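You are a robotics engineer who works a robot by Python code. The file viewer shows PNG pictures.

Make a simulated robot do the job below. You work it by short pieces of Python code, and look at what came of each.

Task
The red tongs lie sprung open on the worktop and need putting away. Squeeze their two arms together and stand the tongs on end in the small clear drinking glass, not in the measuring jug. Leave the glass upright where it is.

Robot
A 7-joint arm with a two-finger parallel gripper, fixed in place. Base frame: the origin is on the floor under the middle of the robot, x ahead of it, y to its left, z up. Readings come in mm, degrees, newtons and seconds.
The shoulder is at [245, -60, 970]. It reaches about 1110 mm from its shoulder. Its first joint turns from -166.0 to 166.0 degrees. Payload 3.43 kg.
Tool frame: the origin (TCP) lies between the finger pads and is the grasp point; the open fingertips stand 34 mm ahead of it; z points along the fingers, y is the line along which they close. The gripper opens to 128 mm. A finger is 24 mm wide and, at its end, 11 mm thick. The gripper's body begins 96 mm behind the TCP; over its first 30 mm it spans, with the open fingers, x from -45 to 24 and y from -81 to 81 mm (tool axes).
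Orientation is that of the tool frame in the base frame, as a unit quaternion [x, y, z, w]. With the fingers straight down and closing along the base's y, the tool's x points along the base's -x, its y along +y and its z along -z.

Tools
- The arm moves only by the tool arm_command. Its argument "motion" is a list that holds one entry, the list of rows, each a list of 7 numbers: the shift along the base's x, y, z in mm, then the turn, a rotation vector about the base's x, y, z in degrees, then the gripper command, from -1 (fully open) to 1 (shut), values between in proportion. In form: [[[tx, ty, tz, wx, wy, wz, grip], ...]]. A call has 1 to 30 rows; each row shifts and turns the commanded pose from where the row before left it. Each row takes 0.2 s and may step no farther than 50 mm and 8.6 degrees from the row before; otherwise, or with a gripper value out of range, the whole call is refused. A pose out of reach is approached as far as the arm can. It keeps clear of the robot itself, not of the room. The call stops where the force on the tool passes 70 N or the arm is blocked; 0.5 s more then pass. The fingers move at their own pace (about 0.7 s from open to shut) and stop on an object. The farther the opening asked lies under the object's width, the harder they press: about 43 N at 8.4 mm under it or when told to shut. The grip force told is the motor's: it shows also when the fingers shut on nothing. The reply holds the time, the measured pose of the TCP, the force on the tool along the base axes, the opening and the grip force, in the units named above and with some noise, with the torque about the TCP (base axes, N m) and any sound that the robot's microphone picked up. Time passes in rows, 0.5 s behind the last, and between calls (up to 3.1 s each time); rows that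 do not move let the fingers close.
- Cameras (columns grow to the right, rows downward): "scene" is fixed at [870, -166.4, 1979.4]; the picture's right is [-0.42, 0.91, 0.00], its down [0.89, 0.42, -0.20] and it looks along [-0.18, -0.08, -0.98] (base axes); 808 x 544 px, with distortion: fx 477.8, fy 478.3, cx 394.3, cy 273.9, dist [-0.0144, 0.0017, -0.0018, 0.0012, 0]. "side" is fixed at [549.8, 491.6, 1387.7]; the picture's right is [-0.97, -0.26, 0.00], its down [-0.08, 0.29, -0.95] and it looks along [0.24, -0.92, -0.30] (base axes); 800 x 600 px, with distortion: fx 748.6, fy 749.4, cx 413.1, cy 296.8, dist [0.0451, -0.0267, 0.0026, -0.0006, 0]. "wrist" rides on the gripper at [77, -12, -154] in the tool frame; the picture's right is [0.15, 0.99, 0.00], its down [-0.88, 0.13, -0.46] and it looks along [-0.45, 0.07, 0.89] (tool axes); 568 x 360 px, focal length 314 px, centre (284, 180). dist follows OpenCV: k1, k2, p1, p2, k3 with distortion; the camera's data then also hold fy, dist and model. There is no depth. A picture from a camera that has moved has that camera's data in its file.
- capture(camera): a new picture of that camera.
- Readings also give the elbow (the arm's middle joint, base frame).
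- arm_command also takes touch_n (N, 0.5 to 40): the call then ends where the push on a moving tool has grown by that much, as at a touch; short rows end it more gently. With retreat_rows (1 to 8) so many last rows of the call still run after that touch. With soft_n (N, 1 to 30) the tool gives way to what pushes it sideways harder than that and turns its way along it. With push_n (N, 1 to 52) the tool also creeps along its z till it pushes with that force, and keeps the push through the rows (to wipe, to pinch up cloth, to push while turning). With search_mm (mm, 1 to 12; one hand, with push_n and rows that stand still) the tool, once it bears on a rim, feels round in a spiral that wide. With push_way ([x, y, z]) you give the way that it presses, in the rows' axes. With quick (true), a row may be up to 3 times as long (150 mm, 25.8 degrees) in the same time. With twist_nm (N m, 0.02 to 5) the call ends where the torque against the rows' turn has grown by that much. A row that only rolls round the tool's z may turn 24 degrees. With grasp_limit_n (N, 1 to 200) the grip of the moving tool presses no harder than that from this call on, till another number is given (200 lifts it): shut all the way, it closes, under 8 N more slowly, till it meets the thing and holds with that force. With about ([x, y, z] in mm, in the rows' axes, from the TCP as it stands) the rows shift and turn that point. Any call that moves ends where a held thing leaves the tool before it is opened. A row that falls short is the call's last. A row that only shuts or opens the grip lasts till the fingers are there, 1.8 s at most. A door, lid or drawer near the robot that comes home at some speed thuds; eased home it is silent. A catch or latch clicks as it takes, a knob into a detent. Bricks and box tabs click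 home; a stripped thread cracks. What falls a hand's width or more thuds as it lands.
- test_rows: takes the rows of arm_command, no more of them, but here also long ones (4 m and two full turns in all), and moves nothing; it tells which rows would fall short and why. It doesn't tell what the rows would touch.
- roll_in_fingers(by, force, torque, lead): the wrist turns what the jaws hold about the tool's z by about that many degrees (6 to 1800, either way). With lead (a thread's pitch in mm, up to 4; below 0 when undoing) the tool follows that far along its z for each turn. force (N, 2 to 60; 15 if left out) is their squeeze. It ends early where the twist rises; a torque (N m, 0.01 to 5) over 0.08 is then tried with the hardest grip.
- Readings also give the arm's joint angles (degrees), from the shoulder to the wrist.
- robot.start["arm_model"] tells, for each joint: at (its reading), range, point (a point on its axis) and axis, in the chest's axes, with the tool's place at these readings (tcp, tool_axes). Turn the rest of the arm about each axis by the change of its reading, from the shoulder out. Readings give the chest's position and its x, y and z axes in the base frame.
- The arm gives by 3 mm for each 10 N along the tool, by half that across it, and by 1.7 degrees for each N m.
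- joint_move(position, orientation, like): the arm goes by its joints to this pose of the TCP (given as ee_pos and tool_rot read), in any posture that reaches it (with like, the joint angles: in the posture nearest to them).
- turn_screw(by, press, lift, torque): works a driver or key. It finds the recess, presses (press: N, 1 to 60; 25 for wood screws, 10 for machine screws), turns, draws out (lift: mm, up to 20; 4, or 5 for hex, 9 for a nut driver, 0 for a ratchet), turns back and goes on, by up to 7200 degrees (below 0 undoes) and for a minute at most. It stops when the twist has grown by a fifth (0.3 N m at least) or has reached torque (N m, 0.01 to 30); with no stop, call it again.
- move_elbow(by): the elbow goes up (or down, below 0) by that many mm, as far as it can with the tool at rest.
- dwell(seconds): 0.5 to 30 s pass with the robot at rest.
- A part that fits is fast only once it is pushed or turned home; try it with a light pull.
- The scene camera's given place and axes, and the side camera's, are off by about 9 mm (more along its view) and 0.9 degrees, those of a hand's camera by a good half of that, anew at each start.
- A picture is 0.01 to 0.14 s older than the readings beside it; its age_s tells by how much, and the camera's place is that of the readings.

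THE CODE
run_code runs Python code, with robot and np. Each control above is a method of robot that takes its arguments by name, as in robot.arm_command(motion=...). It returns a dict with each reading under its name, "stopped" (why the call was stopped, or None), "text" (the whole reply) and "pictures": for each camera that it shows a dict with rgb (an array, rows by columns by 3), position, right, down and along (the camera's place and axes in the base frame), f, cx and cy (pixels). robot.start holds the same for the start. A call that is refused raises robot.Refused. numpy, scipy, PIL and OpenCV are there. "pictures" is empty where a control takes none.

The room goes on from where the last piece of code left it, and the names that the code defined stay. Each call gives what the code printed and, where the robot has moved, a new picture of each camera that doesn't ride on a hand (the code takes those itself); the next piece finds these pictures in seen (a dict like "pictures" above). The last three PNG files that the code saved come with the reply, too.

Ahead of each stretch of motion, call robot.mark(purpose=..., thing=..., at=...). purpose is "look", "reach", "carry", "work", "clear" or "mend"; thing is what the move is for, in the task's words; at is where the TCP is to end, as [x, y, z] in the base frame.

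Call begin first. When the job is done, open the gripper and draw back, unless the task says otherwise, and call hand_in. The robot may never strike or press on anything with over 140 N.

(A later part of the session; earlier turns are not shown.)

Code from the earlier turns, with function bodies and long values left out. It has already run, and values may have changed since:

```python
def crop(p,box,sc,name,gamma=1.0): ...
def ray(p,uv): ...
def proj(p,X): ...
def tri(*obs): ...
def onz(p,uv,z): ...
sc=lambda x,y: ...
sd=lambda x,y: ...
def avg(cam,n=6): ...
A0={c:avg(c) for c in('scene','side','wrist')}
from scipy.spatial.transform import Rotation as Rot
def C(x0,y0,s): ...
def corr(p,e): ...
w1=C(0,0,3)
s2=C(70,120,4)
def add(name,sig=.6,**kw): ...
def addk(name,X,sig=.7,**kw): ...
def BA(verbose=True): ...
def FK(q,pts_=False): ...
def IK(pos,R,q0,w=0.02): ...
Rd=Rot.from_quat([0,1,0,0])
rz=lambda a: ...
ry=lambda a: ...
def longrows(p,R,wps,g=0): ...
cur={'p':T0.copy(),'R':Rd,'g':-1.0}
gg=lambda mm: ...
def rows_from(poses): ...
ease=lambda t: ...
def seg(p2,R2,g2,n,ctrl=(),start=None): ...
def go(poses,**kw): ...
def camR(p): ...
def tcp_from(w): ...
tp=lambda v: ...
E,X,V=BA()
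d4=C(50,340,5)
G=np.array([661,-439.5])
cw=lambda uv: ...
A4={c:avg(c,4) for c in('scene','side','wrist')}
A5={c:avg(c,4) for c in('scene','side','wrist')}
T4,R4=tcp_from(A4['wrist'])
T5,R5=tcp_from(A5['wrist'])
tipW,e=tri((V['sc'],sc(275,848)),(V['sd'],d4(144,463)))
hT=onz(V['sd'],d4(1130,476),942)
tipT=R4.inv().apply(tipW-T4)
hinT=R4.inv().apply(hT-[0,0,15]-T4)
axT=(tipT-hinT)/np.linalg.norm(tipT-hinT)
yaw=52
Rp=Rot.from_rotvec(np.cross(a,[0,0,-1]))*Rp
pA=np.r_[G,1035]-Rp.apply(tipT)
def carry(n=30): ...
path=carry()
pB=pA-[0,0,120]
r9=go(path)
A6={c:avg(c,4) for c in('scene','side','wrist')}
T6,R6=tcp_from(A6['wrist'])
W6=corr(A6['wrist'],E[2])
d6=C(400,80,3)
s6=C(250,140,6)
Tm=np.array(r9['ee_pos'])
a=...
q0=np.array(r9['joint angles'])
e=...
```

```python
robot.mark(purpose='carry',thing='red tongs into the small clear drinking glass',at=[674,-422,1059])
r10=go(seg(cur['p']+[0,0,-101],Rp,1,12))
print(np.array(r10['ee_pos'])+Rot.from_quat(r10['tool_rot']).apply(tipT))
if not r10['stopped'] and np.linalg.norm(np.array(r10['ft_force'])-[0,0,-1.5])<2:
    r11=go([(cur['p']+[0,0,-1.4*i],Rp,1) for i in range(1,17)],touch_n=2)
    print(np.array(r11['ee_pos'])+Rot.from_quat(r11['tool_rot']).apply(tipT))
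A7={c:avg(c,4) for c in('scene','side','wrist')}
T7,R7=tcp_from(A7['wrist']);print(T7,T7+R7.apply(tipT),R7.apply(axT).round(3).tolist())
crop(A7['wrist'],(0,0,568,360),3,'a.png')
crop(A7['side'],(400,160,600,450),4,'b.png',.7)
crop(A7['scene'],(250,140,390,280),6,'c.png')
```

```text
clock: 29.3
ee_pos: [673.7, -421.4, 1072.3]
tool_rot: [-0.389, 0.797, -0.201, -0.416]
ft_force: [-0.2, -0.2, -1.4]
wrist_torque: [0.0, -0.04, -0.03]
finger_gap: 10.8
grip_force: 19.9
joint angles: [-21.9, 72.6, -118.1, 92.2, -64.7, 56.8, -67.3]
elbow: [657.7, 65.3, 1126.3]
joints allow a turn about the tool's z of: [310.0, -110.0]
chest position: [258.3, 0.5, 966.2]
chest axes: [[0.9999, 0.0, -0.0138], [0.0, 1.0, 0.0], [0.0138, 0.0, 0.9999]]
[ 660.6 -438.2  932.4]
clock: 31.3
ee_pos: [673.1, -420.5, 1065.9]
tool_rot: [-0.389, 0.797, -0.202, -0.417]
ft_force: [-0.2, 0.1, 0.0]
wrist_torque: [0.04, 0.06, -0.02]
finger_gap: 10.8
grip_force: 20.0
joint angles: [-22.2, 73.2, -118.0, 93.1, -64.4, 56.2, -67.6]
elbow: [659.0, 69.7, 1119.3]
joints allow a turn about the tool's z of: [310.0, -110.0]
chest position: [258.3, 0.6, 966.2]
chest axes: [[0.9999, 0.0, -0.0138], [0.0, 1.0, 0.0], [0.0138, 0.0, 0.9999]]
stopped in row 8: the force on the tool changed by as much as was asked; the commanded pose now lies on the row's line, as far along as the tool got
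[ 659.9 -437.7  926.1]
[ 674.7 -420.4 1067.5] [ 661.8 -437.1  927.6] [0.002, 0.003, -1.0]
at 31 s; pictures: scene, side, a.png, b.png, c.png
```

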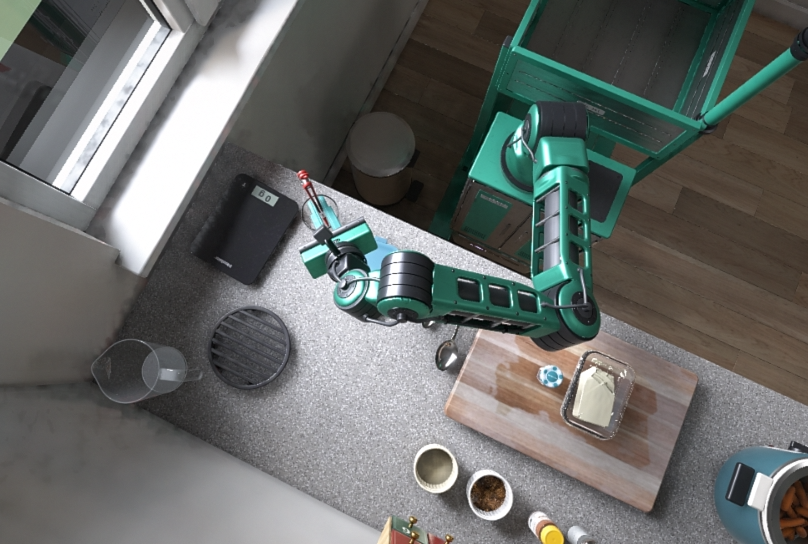

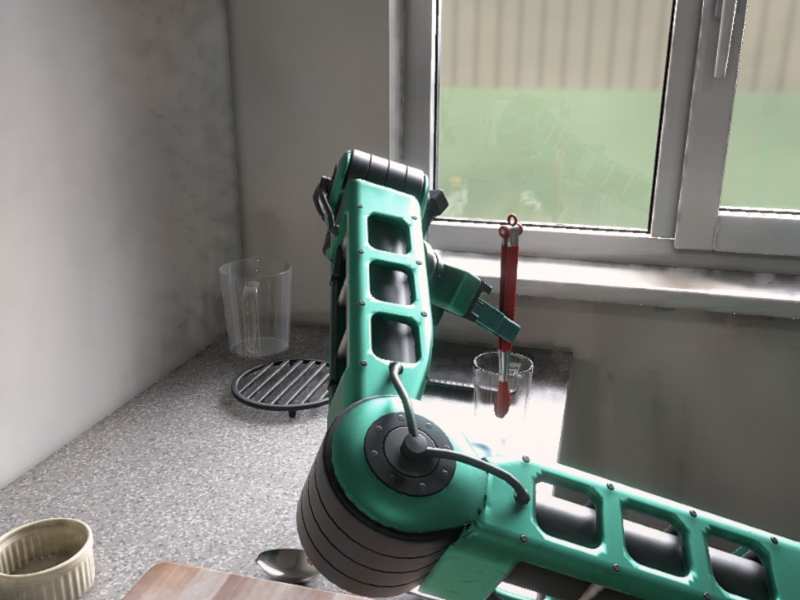

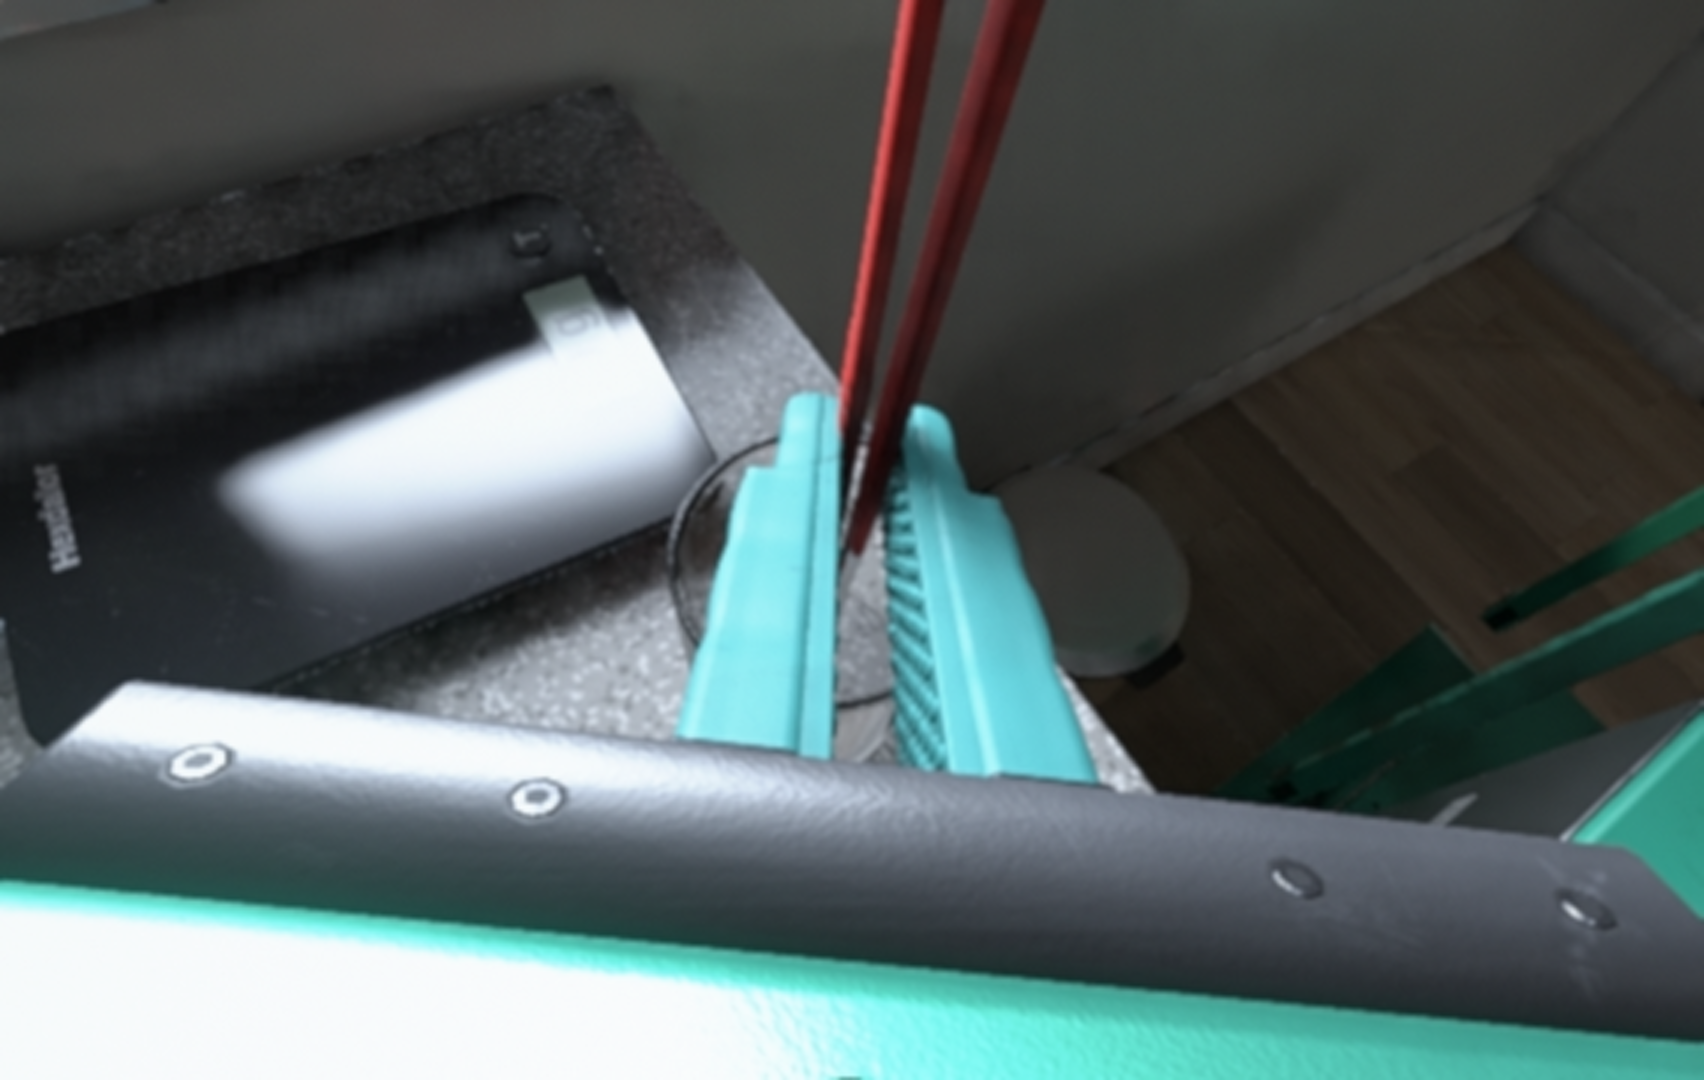

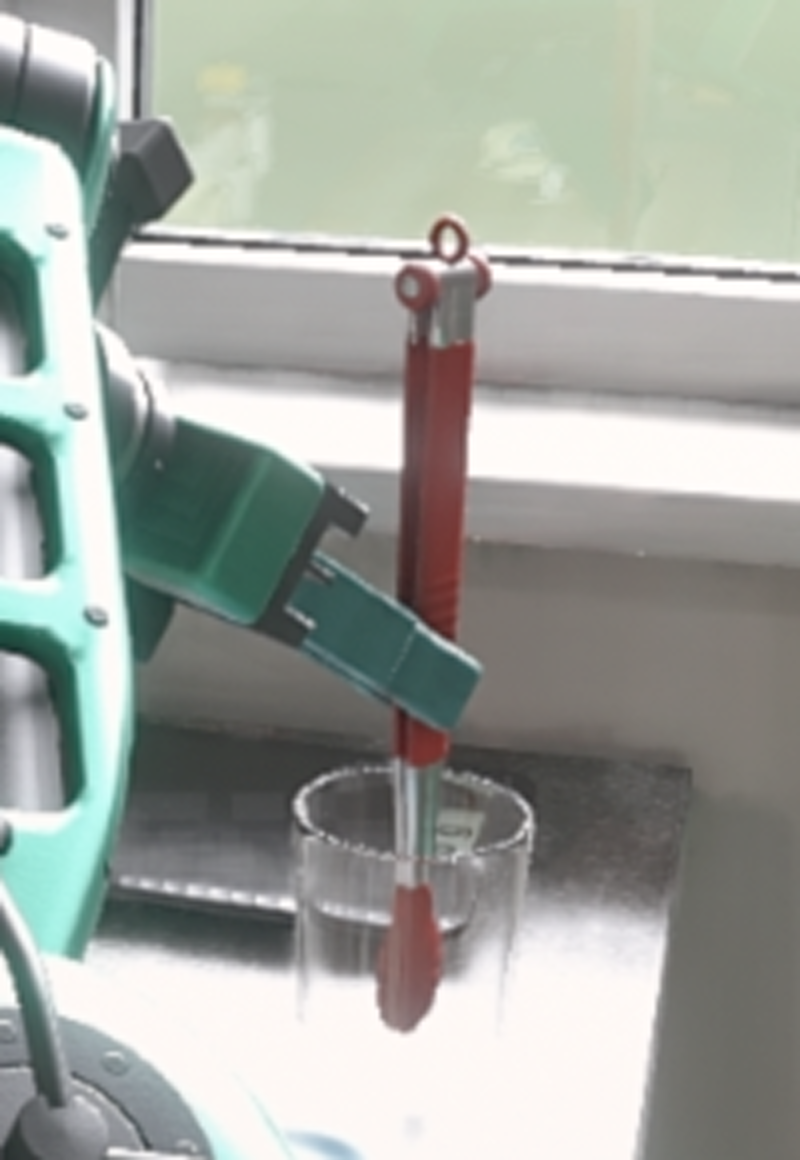

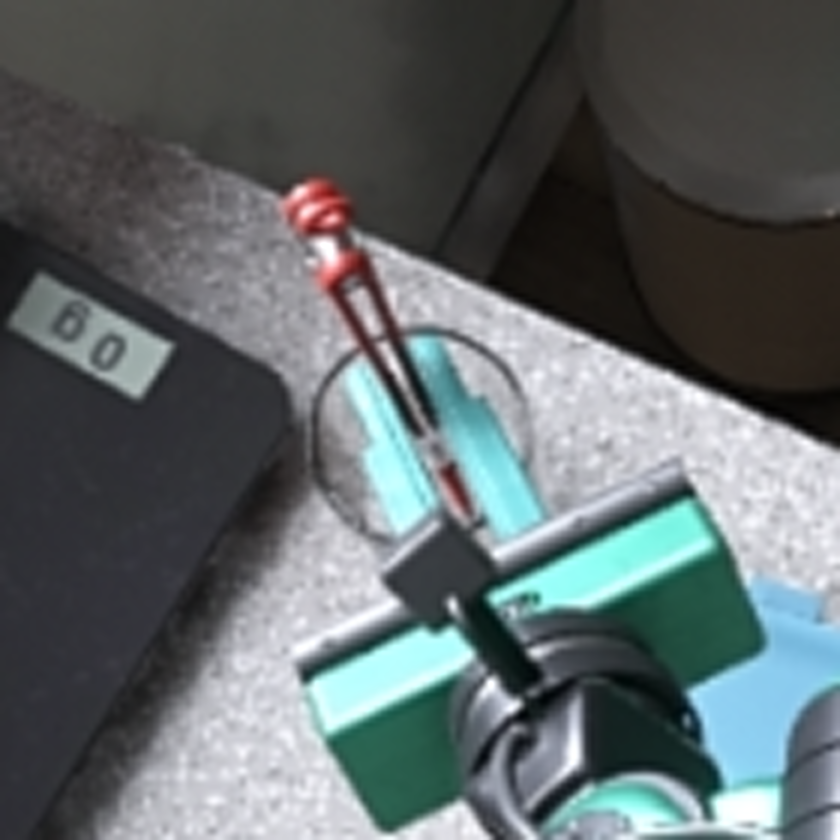

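```python
robot.mark(purpose='clear',thing='red tongs',at=(cur['p']-Rp.apply([0,0,110])).round().tolist())
r12=go([(cur['p'],cur['R'],gg(m)) for m in (16,20,24,28,32,36,40,45,52,60)])
A8={c:avg(c,4) for c in('scene','side','wrist')}
crop(A8['wrist'],(0,0,568,360),3,'a.png')
crop(A8['side'],(400,160,600,450),4,'b.png',.7)
crop(A8['scene'],(250,140,390,280),6,'c.png')
```

```text
clock: 34.2
ee_pos: [674.3, -421.8, 1065.3]
tool_rot: [-0.388, 0.796, -0.204, -0.418]
ft_force: [-0.1, 0.0, -0.2]
mean force: [-0.18, 0.13, 0.23]
wrist_torque: [-0.04, -0.01, 0.0]
finger_gap: 59.6
grip_force: 0.1
joint angles: [-22.3, 73.6, -118.1, 93.5, -64.0, 55.8, -67.8]
elbow: [660.3, 69.3, 1117.1]
joints allow a turn about the tool's z of: [310.0, -110.0]
chest position: [258.3, 0.5, 966.2]
chest axes: [[0.9999, 0.0, -0.0138], [0.0, 1.0, 0.0], [0.0138, 0.0, 0.9999]]
at 34 s; pictures: scene, side, a.png, b.png, c.png
```

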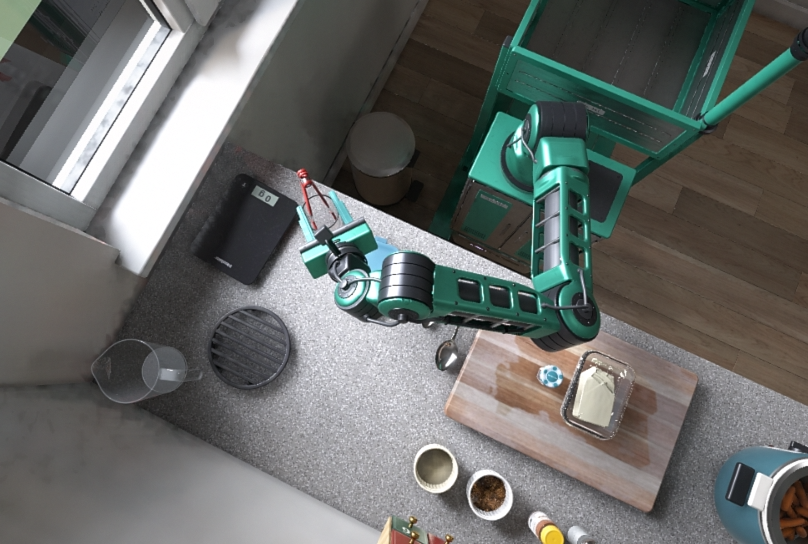

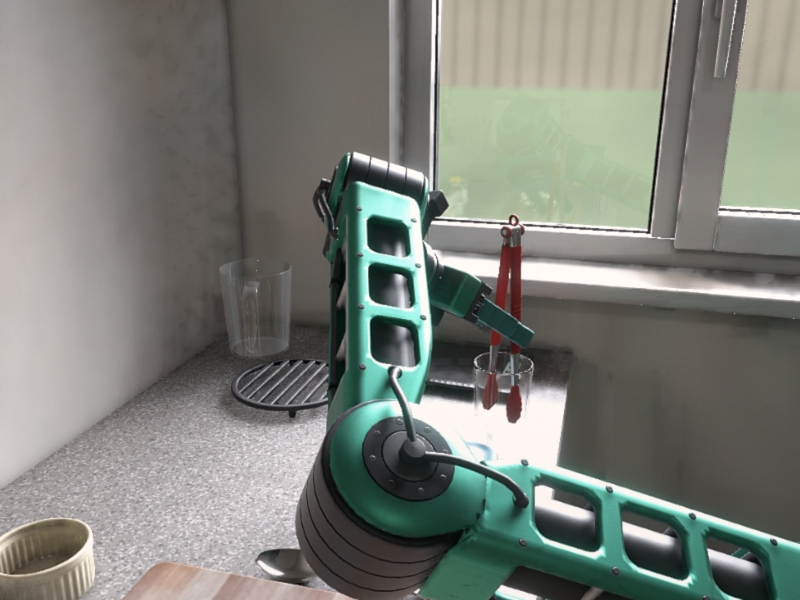

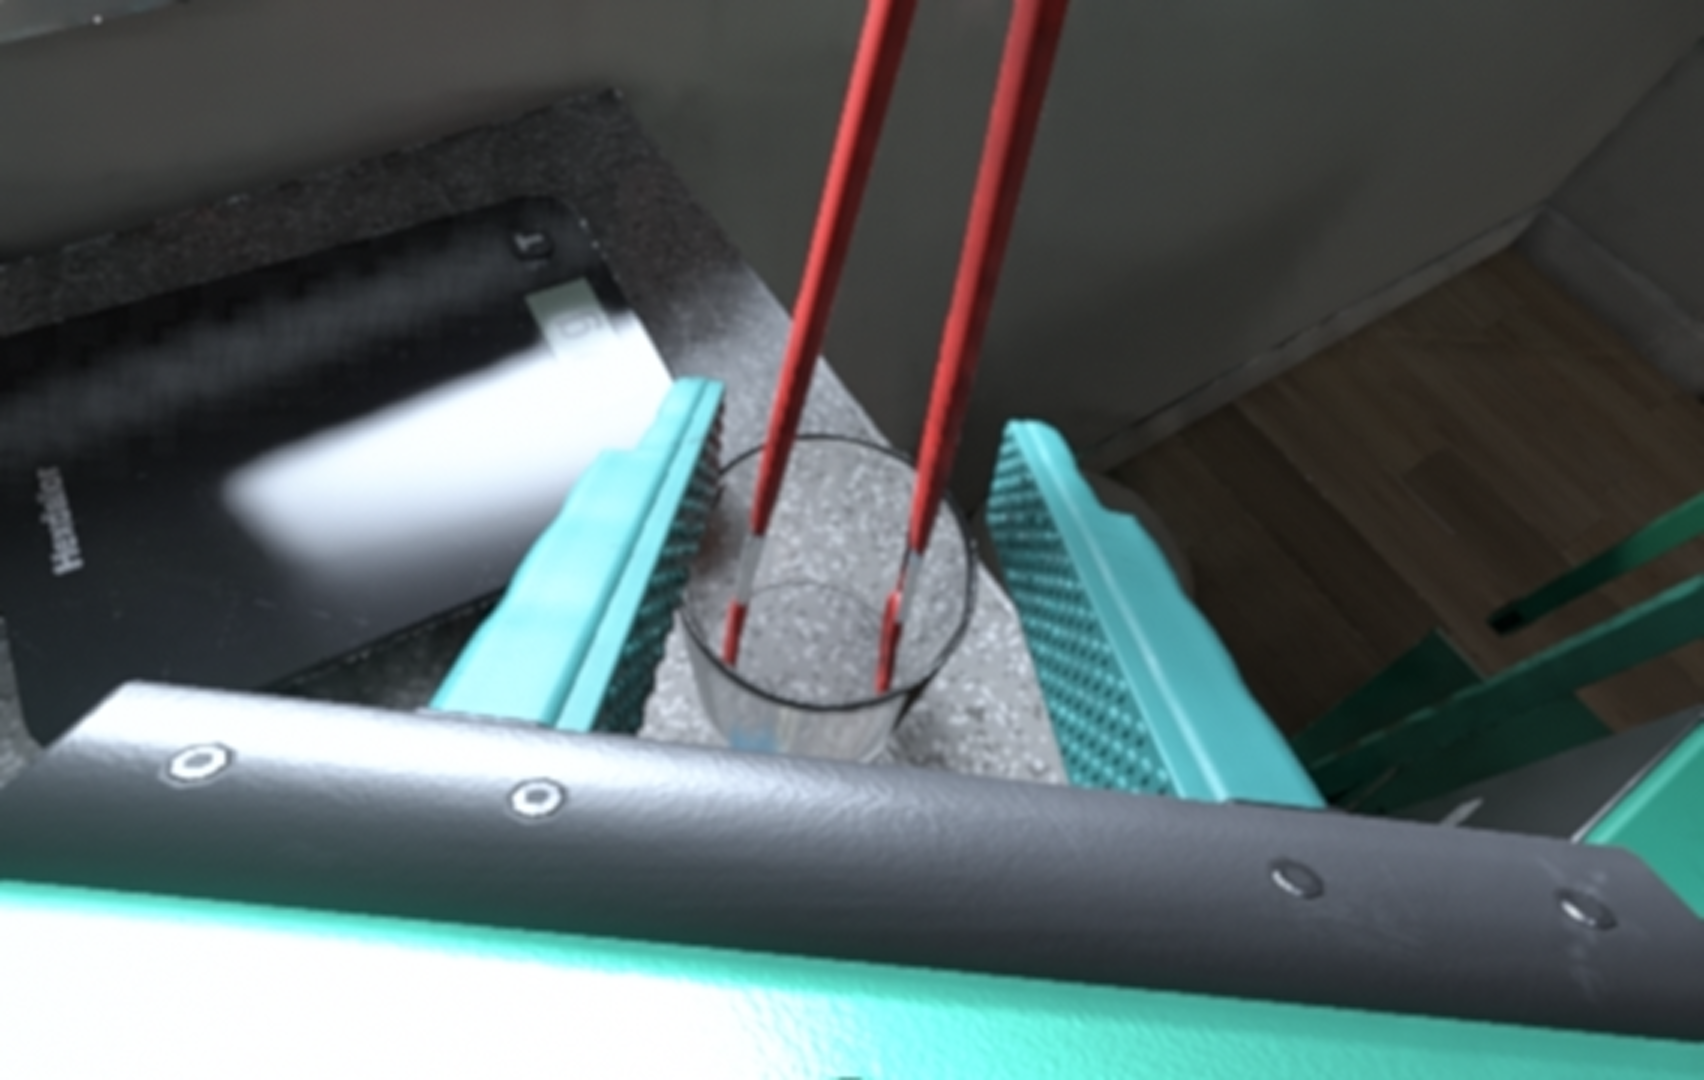

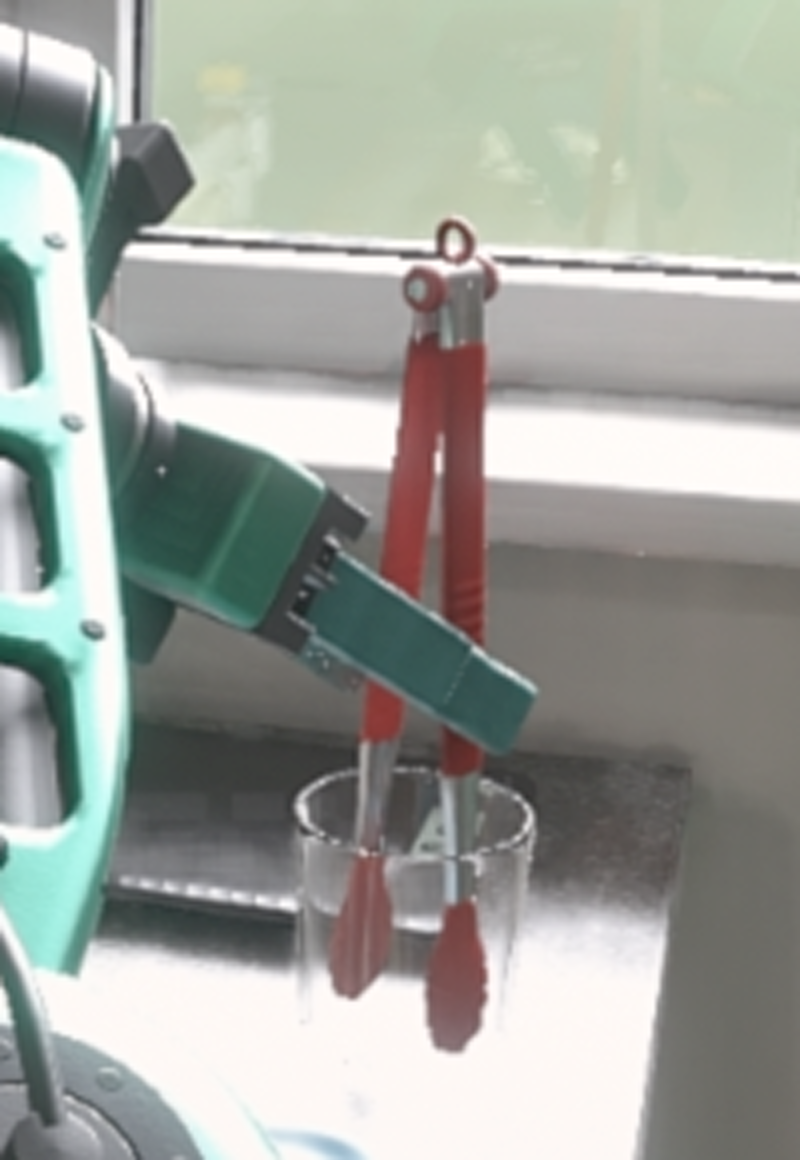

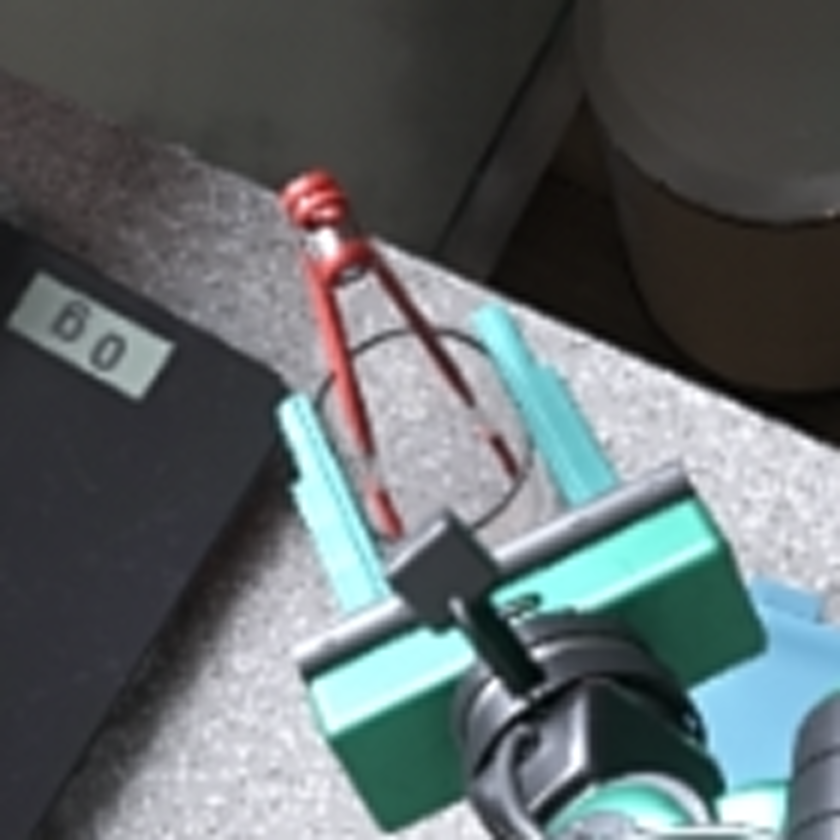

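```python
pE=cur['p']-Rp.apply([0,0,150])
back=[(p,R,gg(min(128,60+12*(i+1)))) for i,(p,R,g) in enumerate(seg(pE,cur['R'],-1,12))]
t=robot.test_rows(motion=rows_from(back))['text'];print(t)
if t.startswith('every'):
    robot.mark(purpose='clear',thing='red tongs',at=pE.round().tolist())
    r13=go(back)
    A9={c:avg(c,4) for c in('scene','side','wrist')}
    crop(A9['wrist'],(0,0,568,360),2,'a.png')
    crop(np.hstack([A[ 'side']['rgb'][200:450,450:570] for A in(A0,A8,A9)]),(0,0,360,250),4,'b.png',.8)
    crop(np.hstack([A[ 'scene']['rgb'][150:260,270:370] for A in(A0,A8,A9)]),(0,0,300,110),5,'c.png')
```

```text
every row is in reach
clock: 37.0
ee_pos: [749.4, -324.7, 1151.7]
tool_rot: [-0.388, 0.796, -0.204, -0.417]
ft_force: [-0.2, 0.0, 0.1]
wrist_torque: [0.0, 0.01, -0.03]
finger_gap: 127.7
grip_force: 0.1
joint angles: [-28.3, 54.5, -100.0, 73.6, -63.6, 84.1, -48.9]
elbow: [587.3, 77.6, 1237.4]
joints allow a turn about the tool's z of: [350.0, -150.0]
chest position: [258.2, 0.6, 966.3]
chest axes: [[0.9999, 0.0, -0.0138], [0.0, 1.0, 0.0], [0.0138, 0.0, 0.9999]]
at 37 s; pictures: scene, side, a.png, b.png, c.png
```

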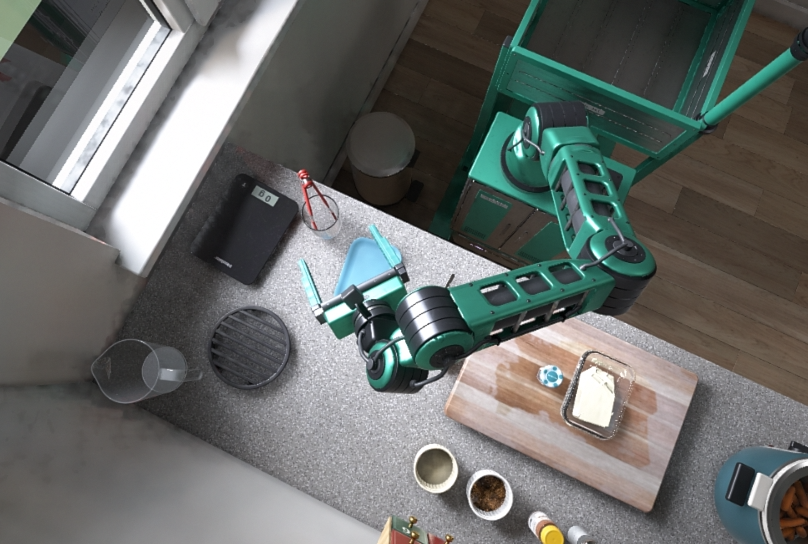

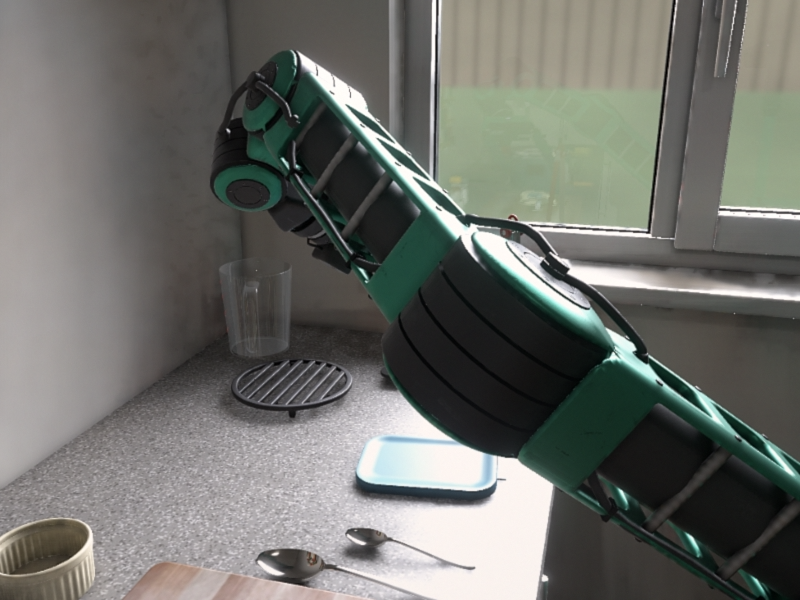

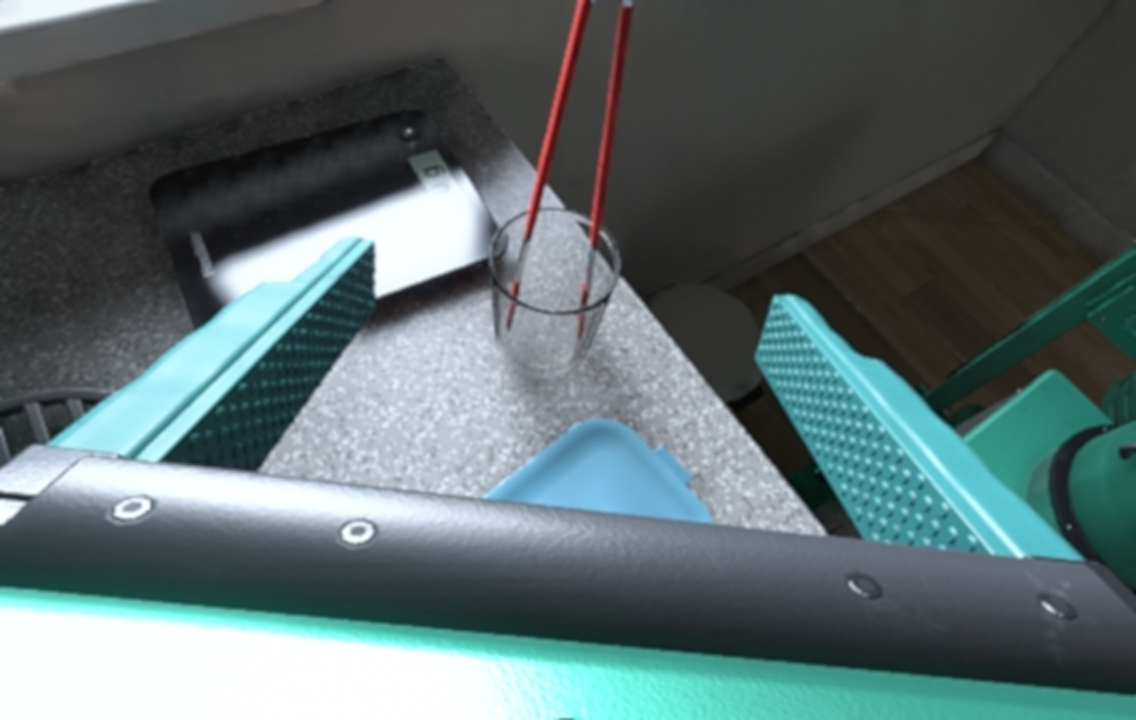

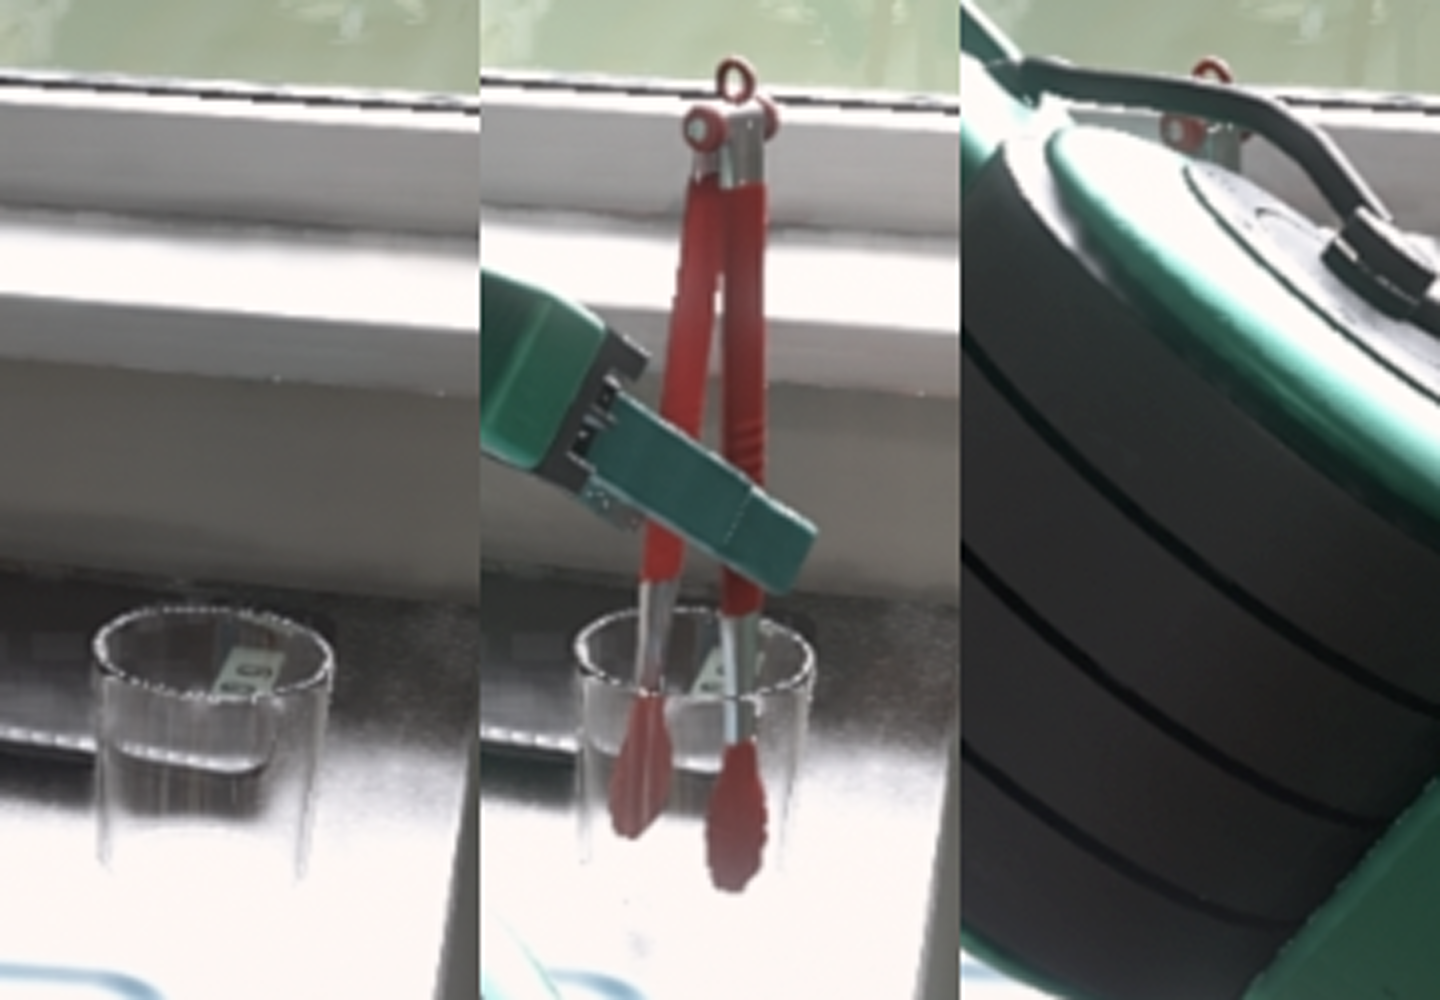

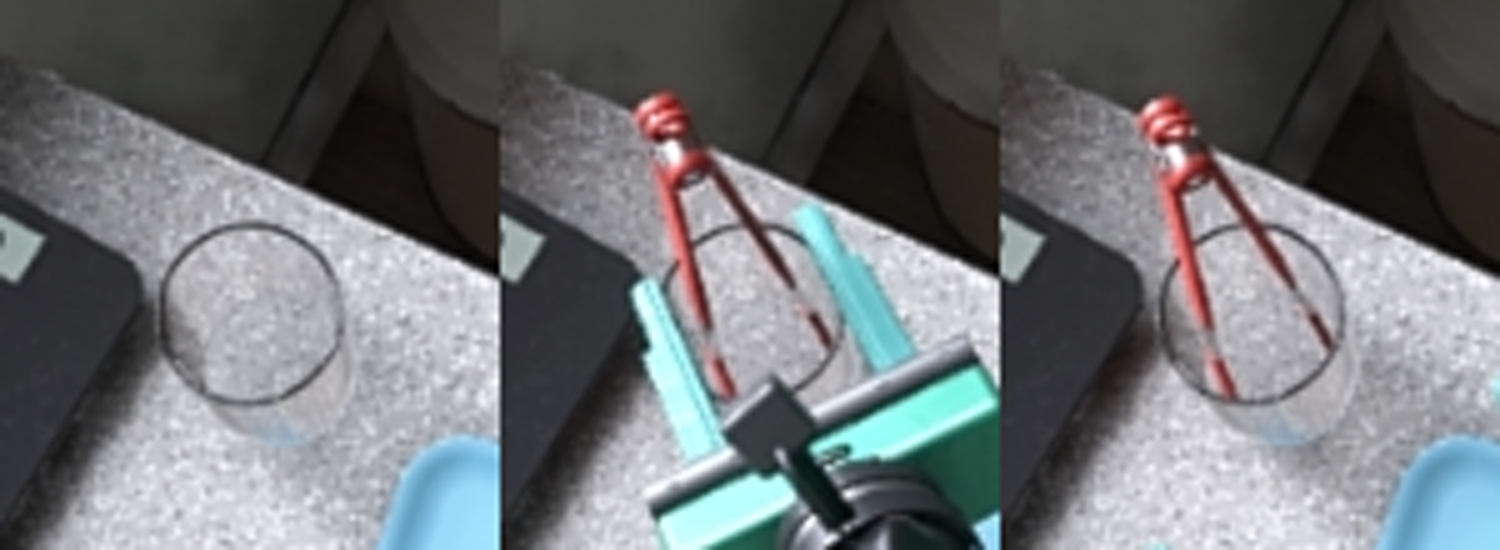

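```python
r14=robot.dwell(seconds=4);print(r14['text'])
A10={c:avg(c,4) for c in('scene','side','wrist')}
def redc(A):
    im=A['scene']['rgb'][162:190,290:320].astype(float);w=np.clip(im[...,0]-im[...,1]-30,0,None)
    yy,xx=np.mgrid[:28,:30];return round((w*xx).sum()/w.sum(),2),round((w*yy).sum()/w.sum(),2)
print([redc(A) for A in(A7,A8,A9,A10)])
crop(np.hstack([A['scene']['rgb'][150:260,270:370] for A in(A8,A9,A10)]),(0,0,300,110),5,'c.png')
crop(np.hstack([A['wrist']['rgb'][0:200,220:340] for A in(A9,A10)]),(0,0,240,200),5,'b.png')
```

```text
clock: 41.0
ee_pos: [749.4, -324.8, 1151.4]
tool_rot: [-0.389, 0.795, -0.204, -0.418]
ft_force: [-0.2, -0.5, -0.6]
mean force: [-0.01, -0.01, 0.04]
wrist_torque: [0.01, 0.01, -0.02]
finger_gap: 127.7
grip_force: 0.0
joint angles: [-28.3, 54.5, -100.0, 73.7, -63.6, 84.1, -49.0]
elbow: [586.3, 79.8, 1240.7]
chest position: [258.3, 0.6, 966.2]
chest axes: [[0.9999, 0.0, -0.0138], [0.0, 1.0, 0.0], [0.0138, 0.0, 0.9999]]
[(np.float64(13.58), np.float64(15.29)), (np.float64(13.15), np.float64(15.73)), (np.float64(13.98), np.float64(16.62)), (np.float64(13.97), np.float64(16.62))]
at 41 s; pictures: scene, side, c.png, b.png
```

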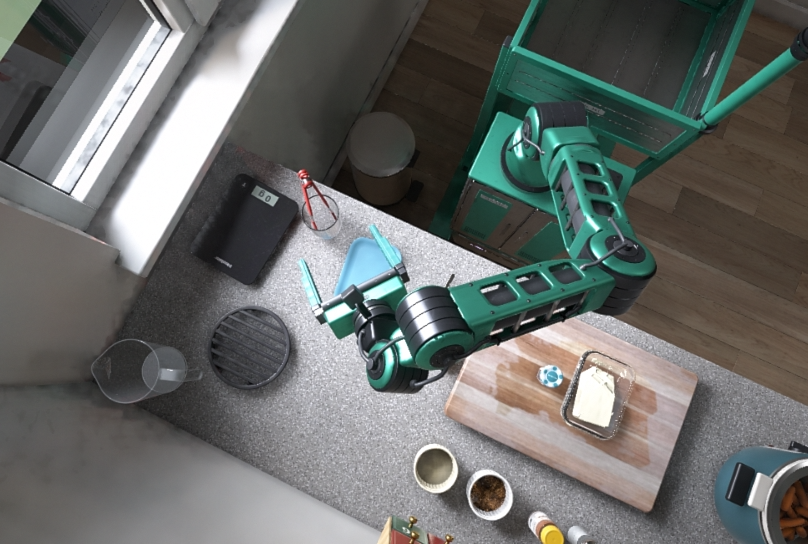

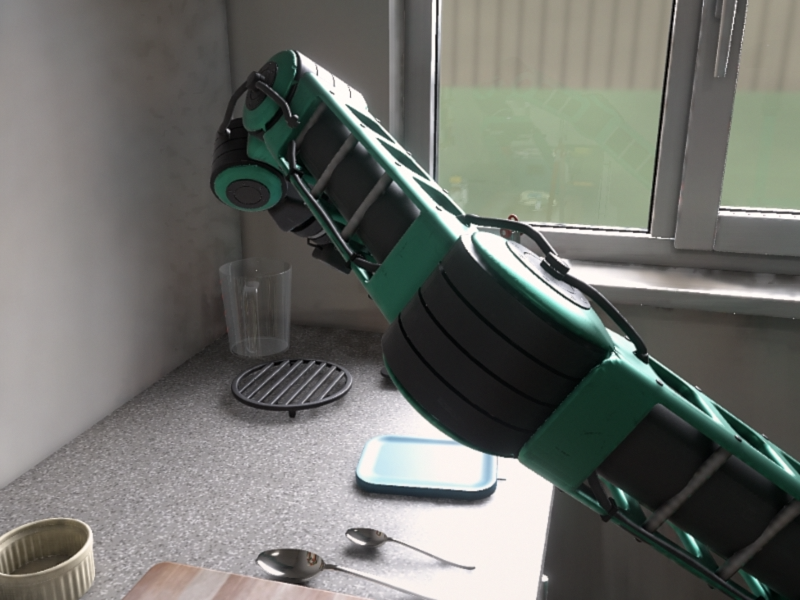

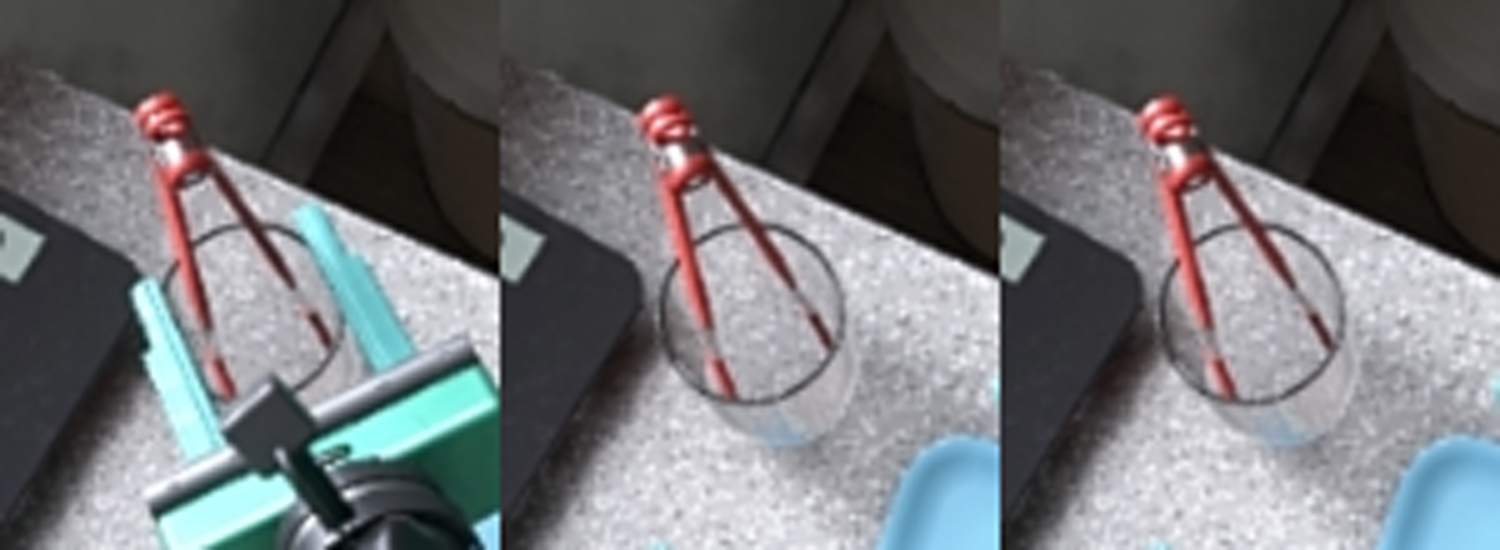

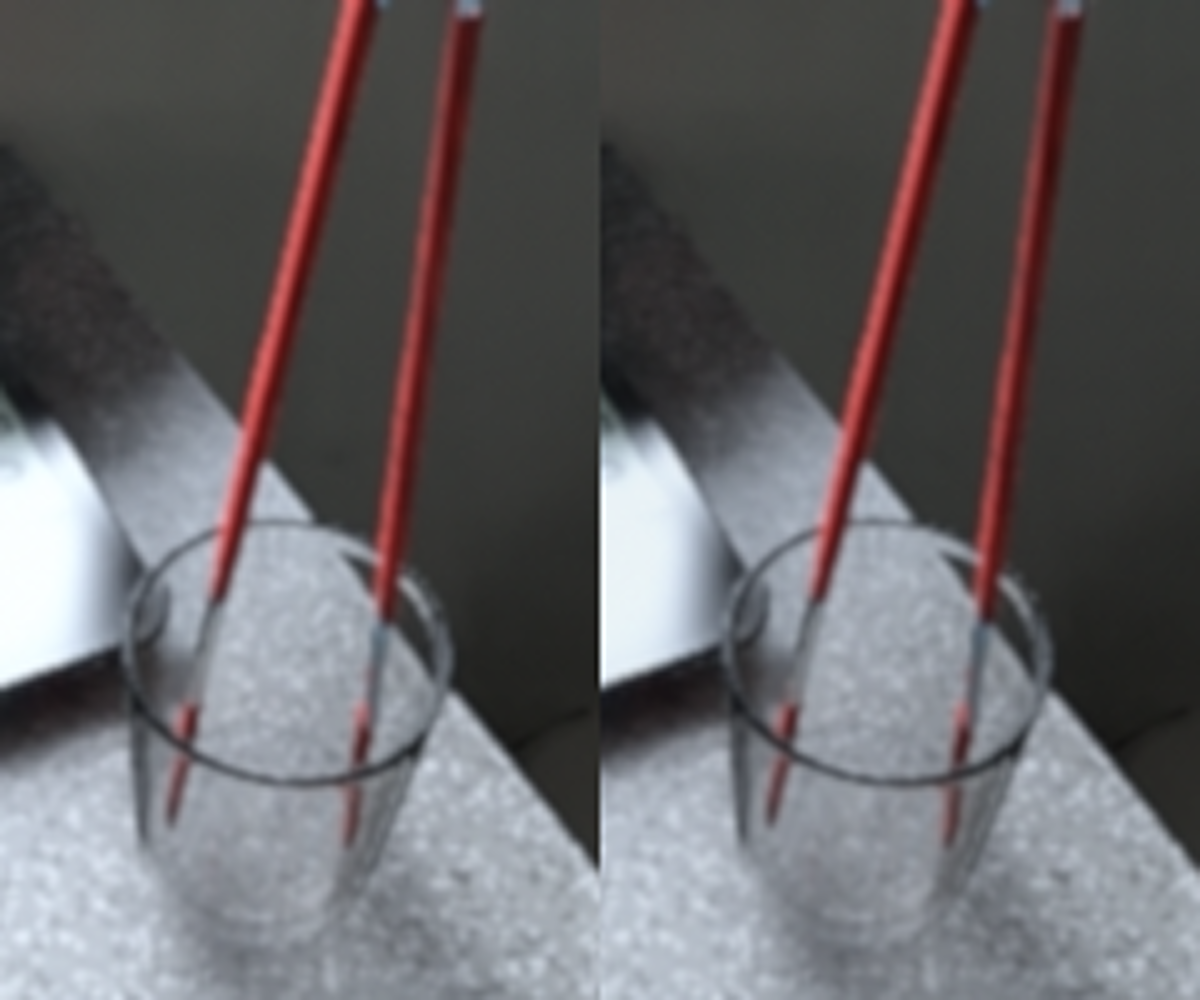

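Request:
hand_in()

```text
Handed in.
```

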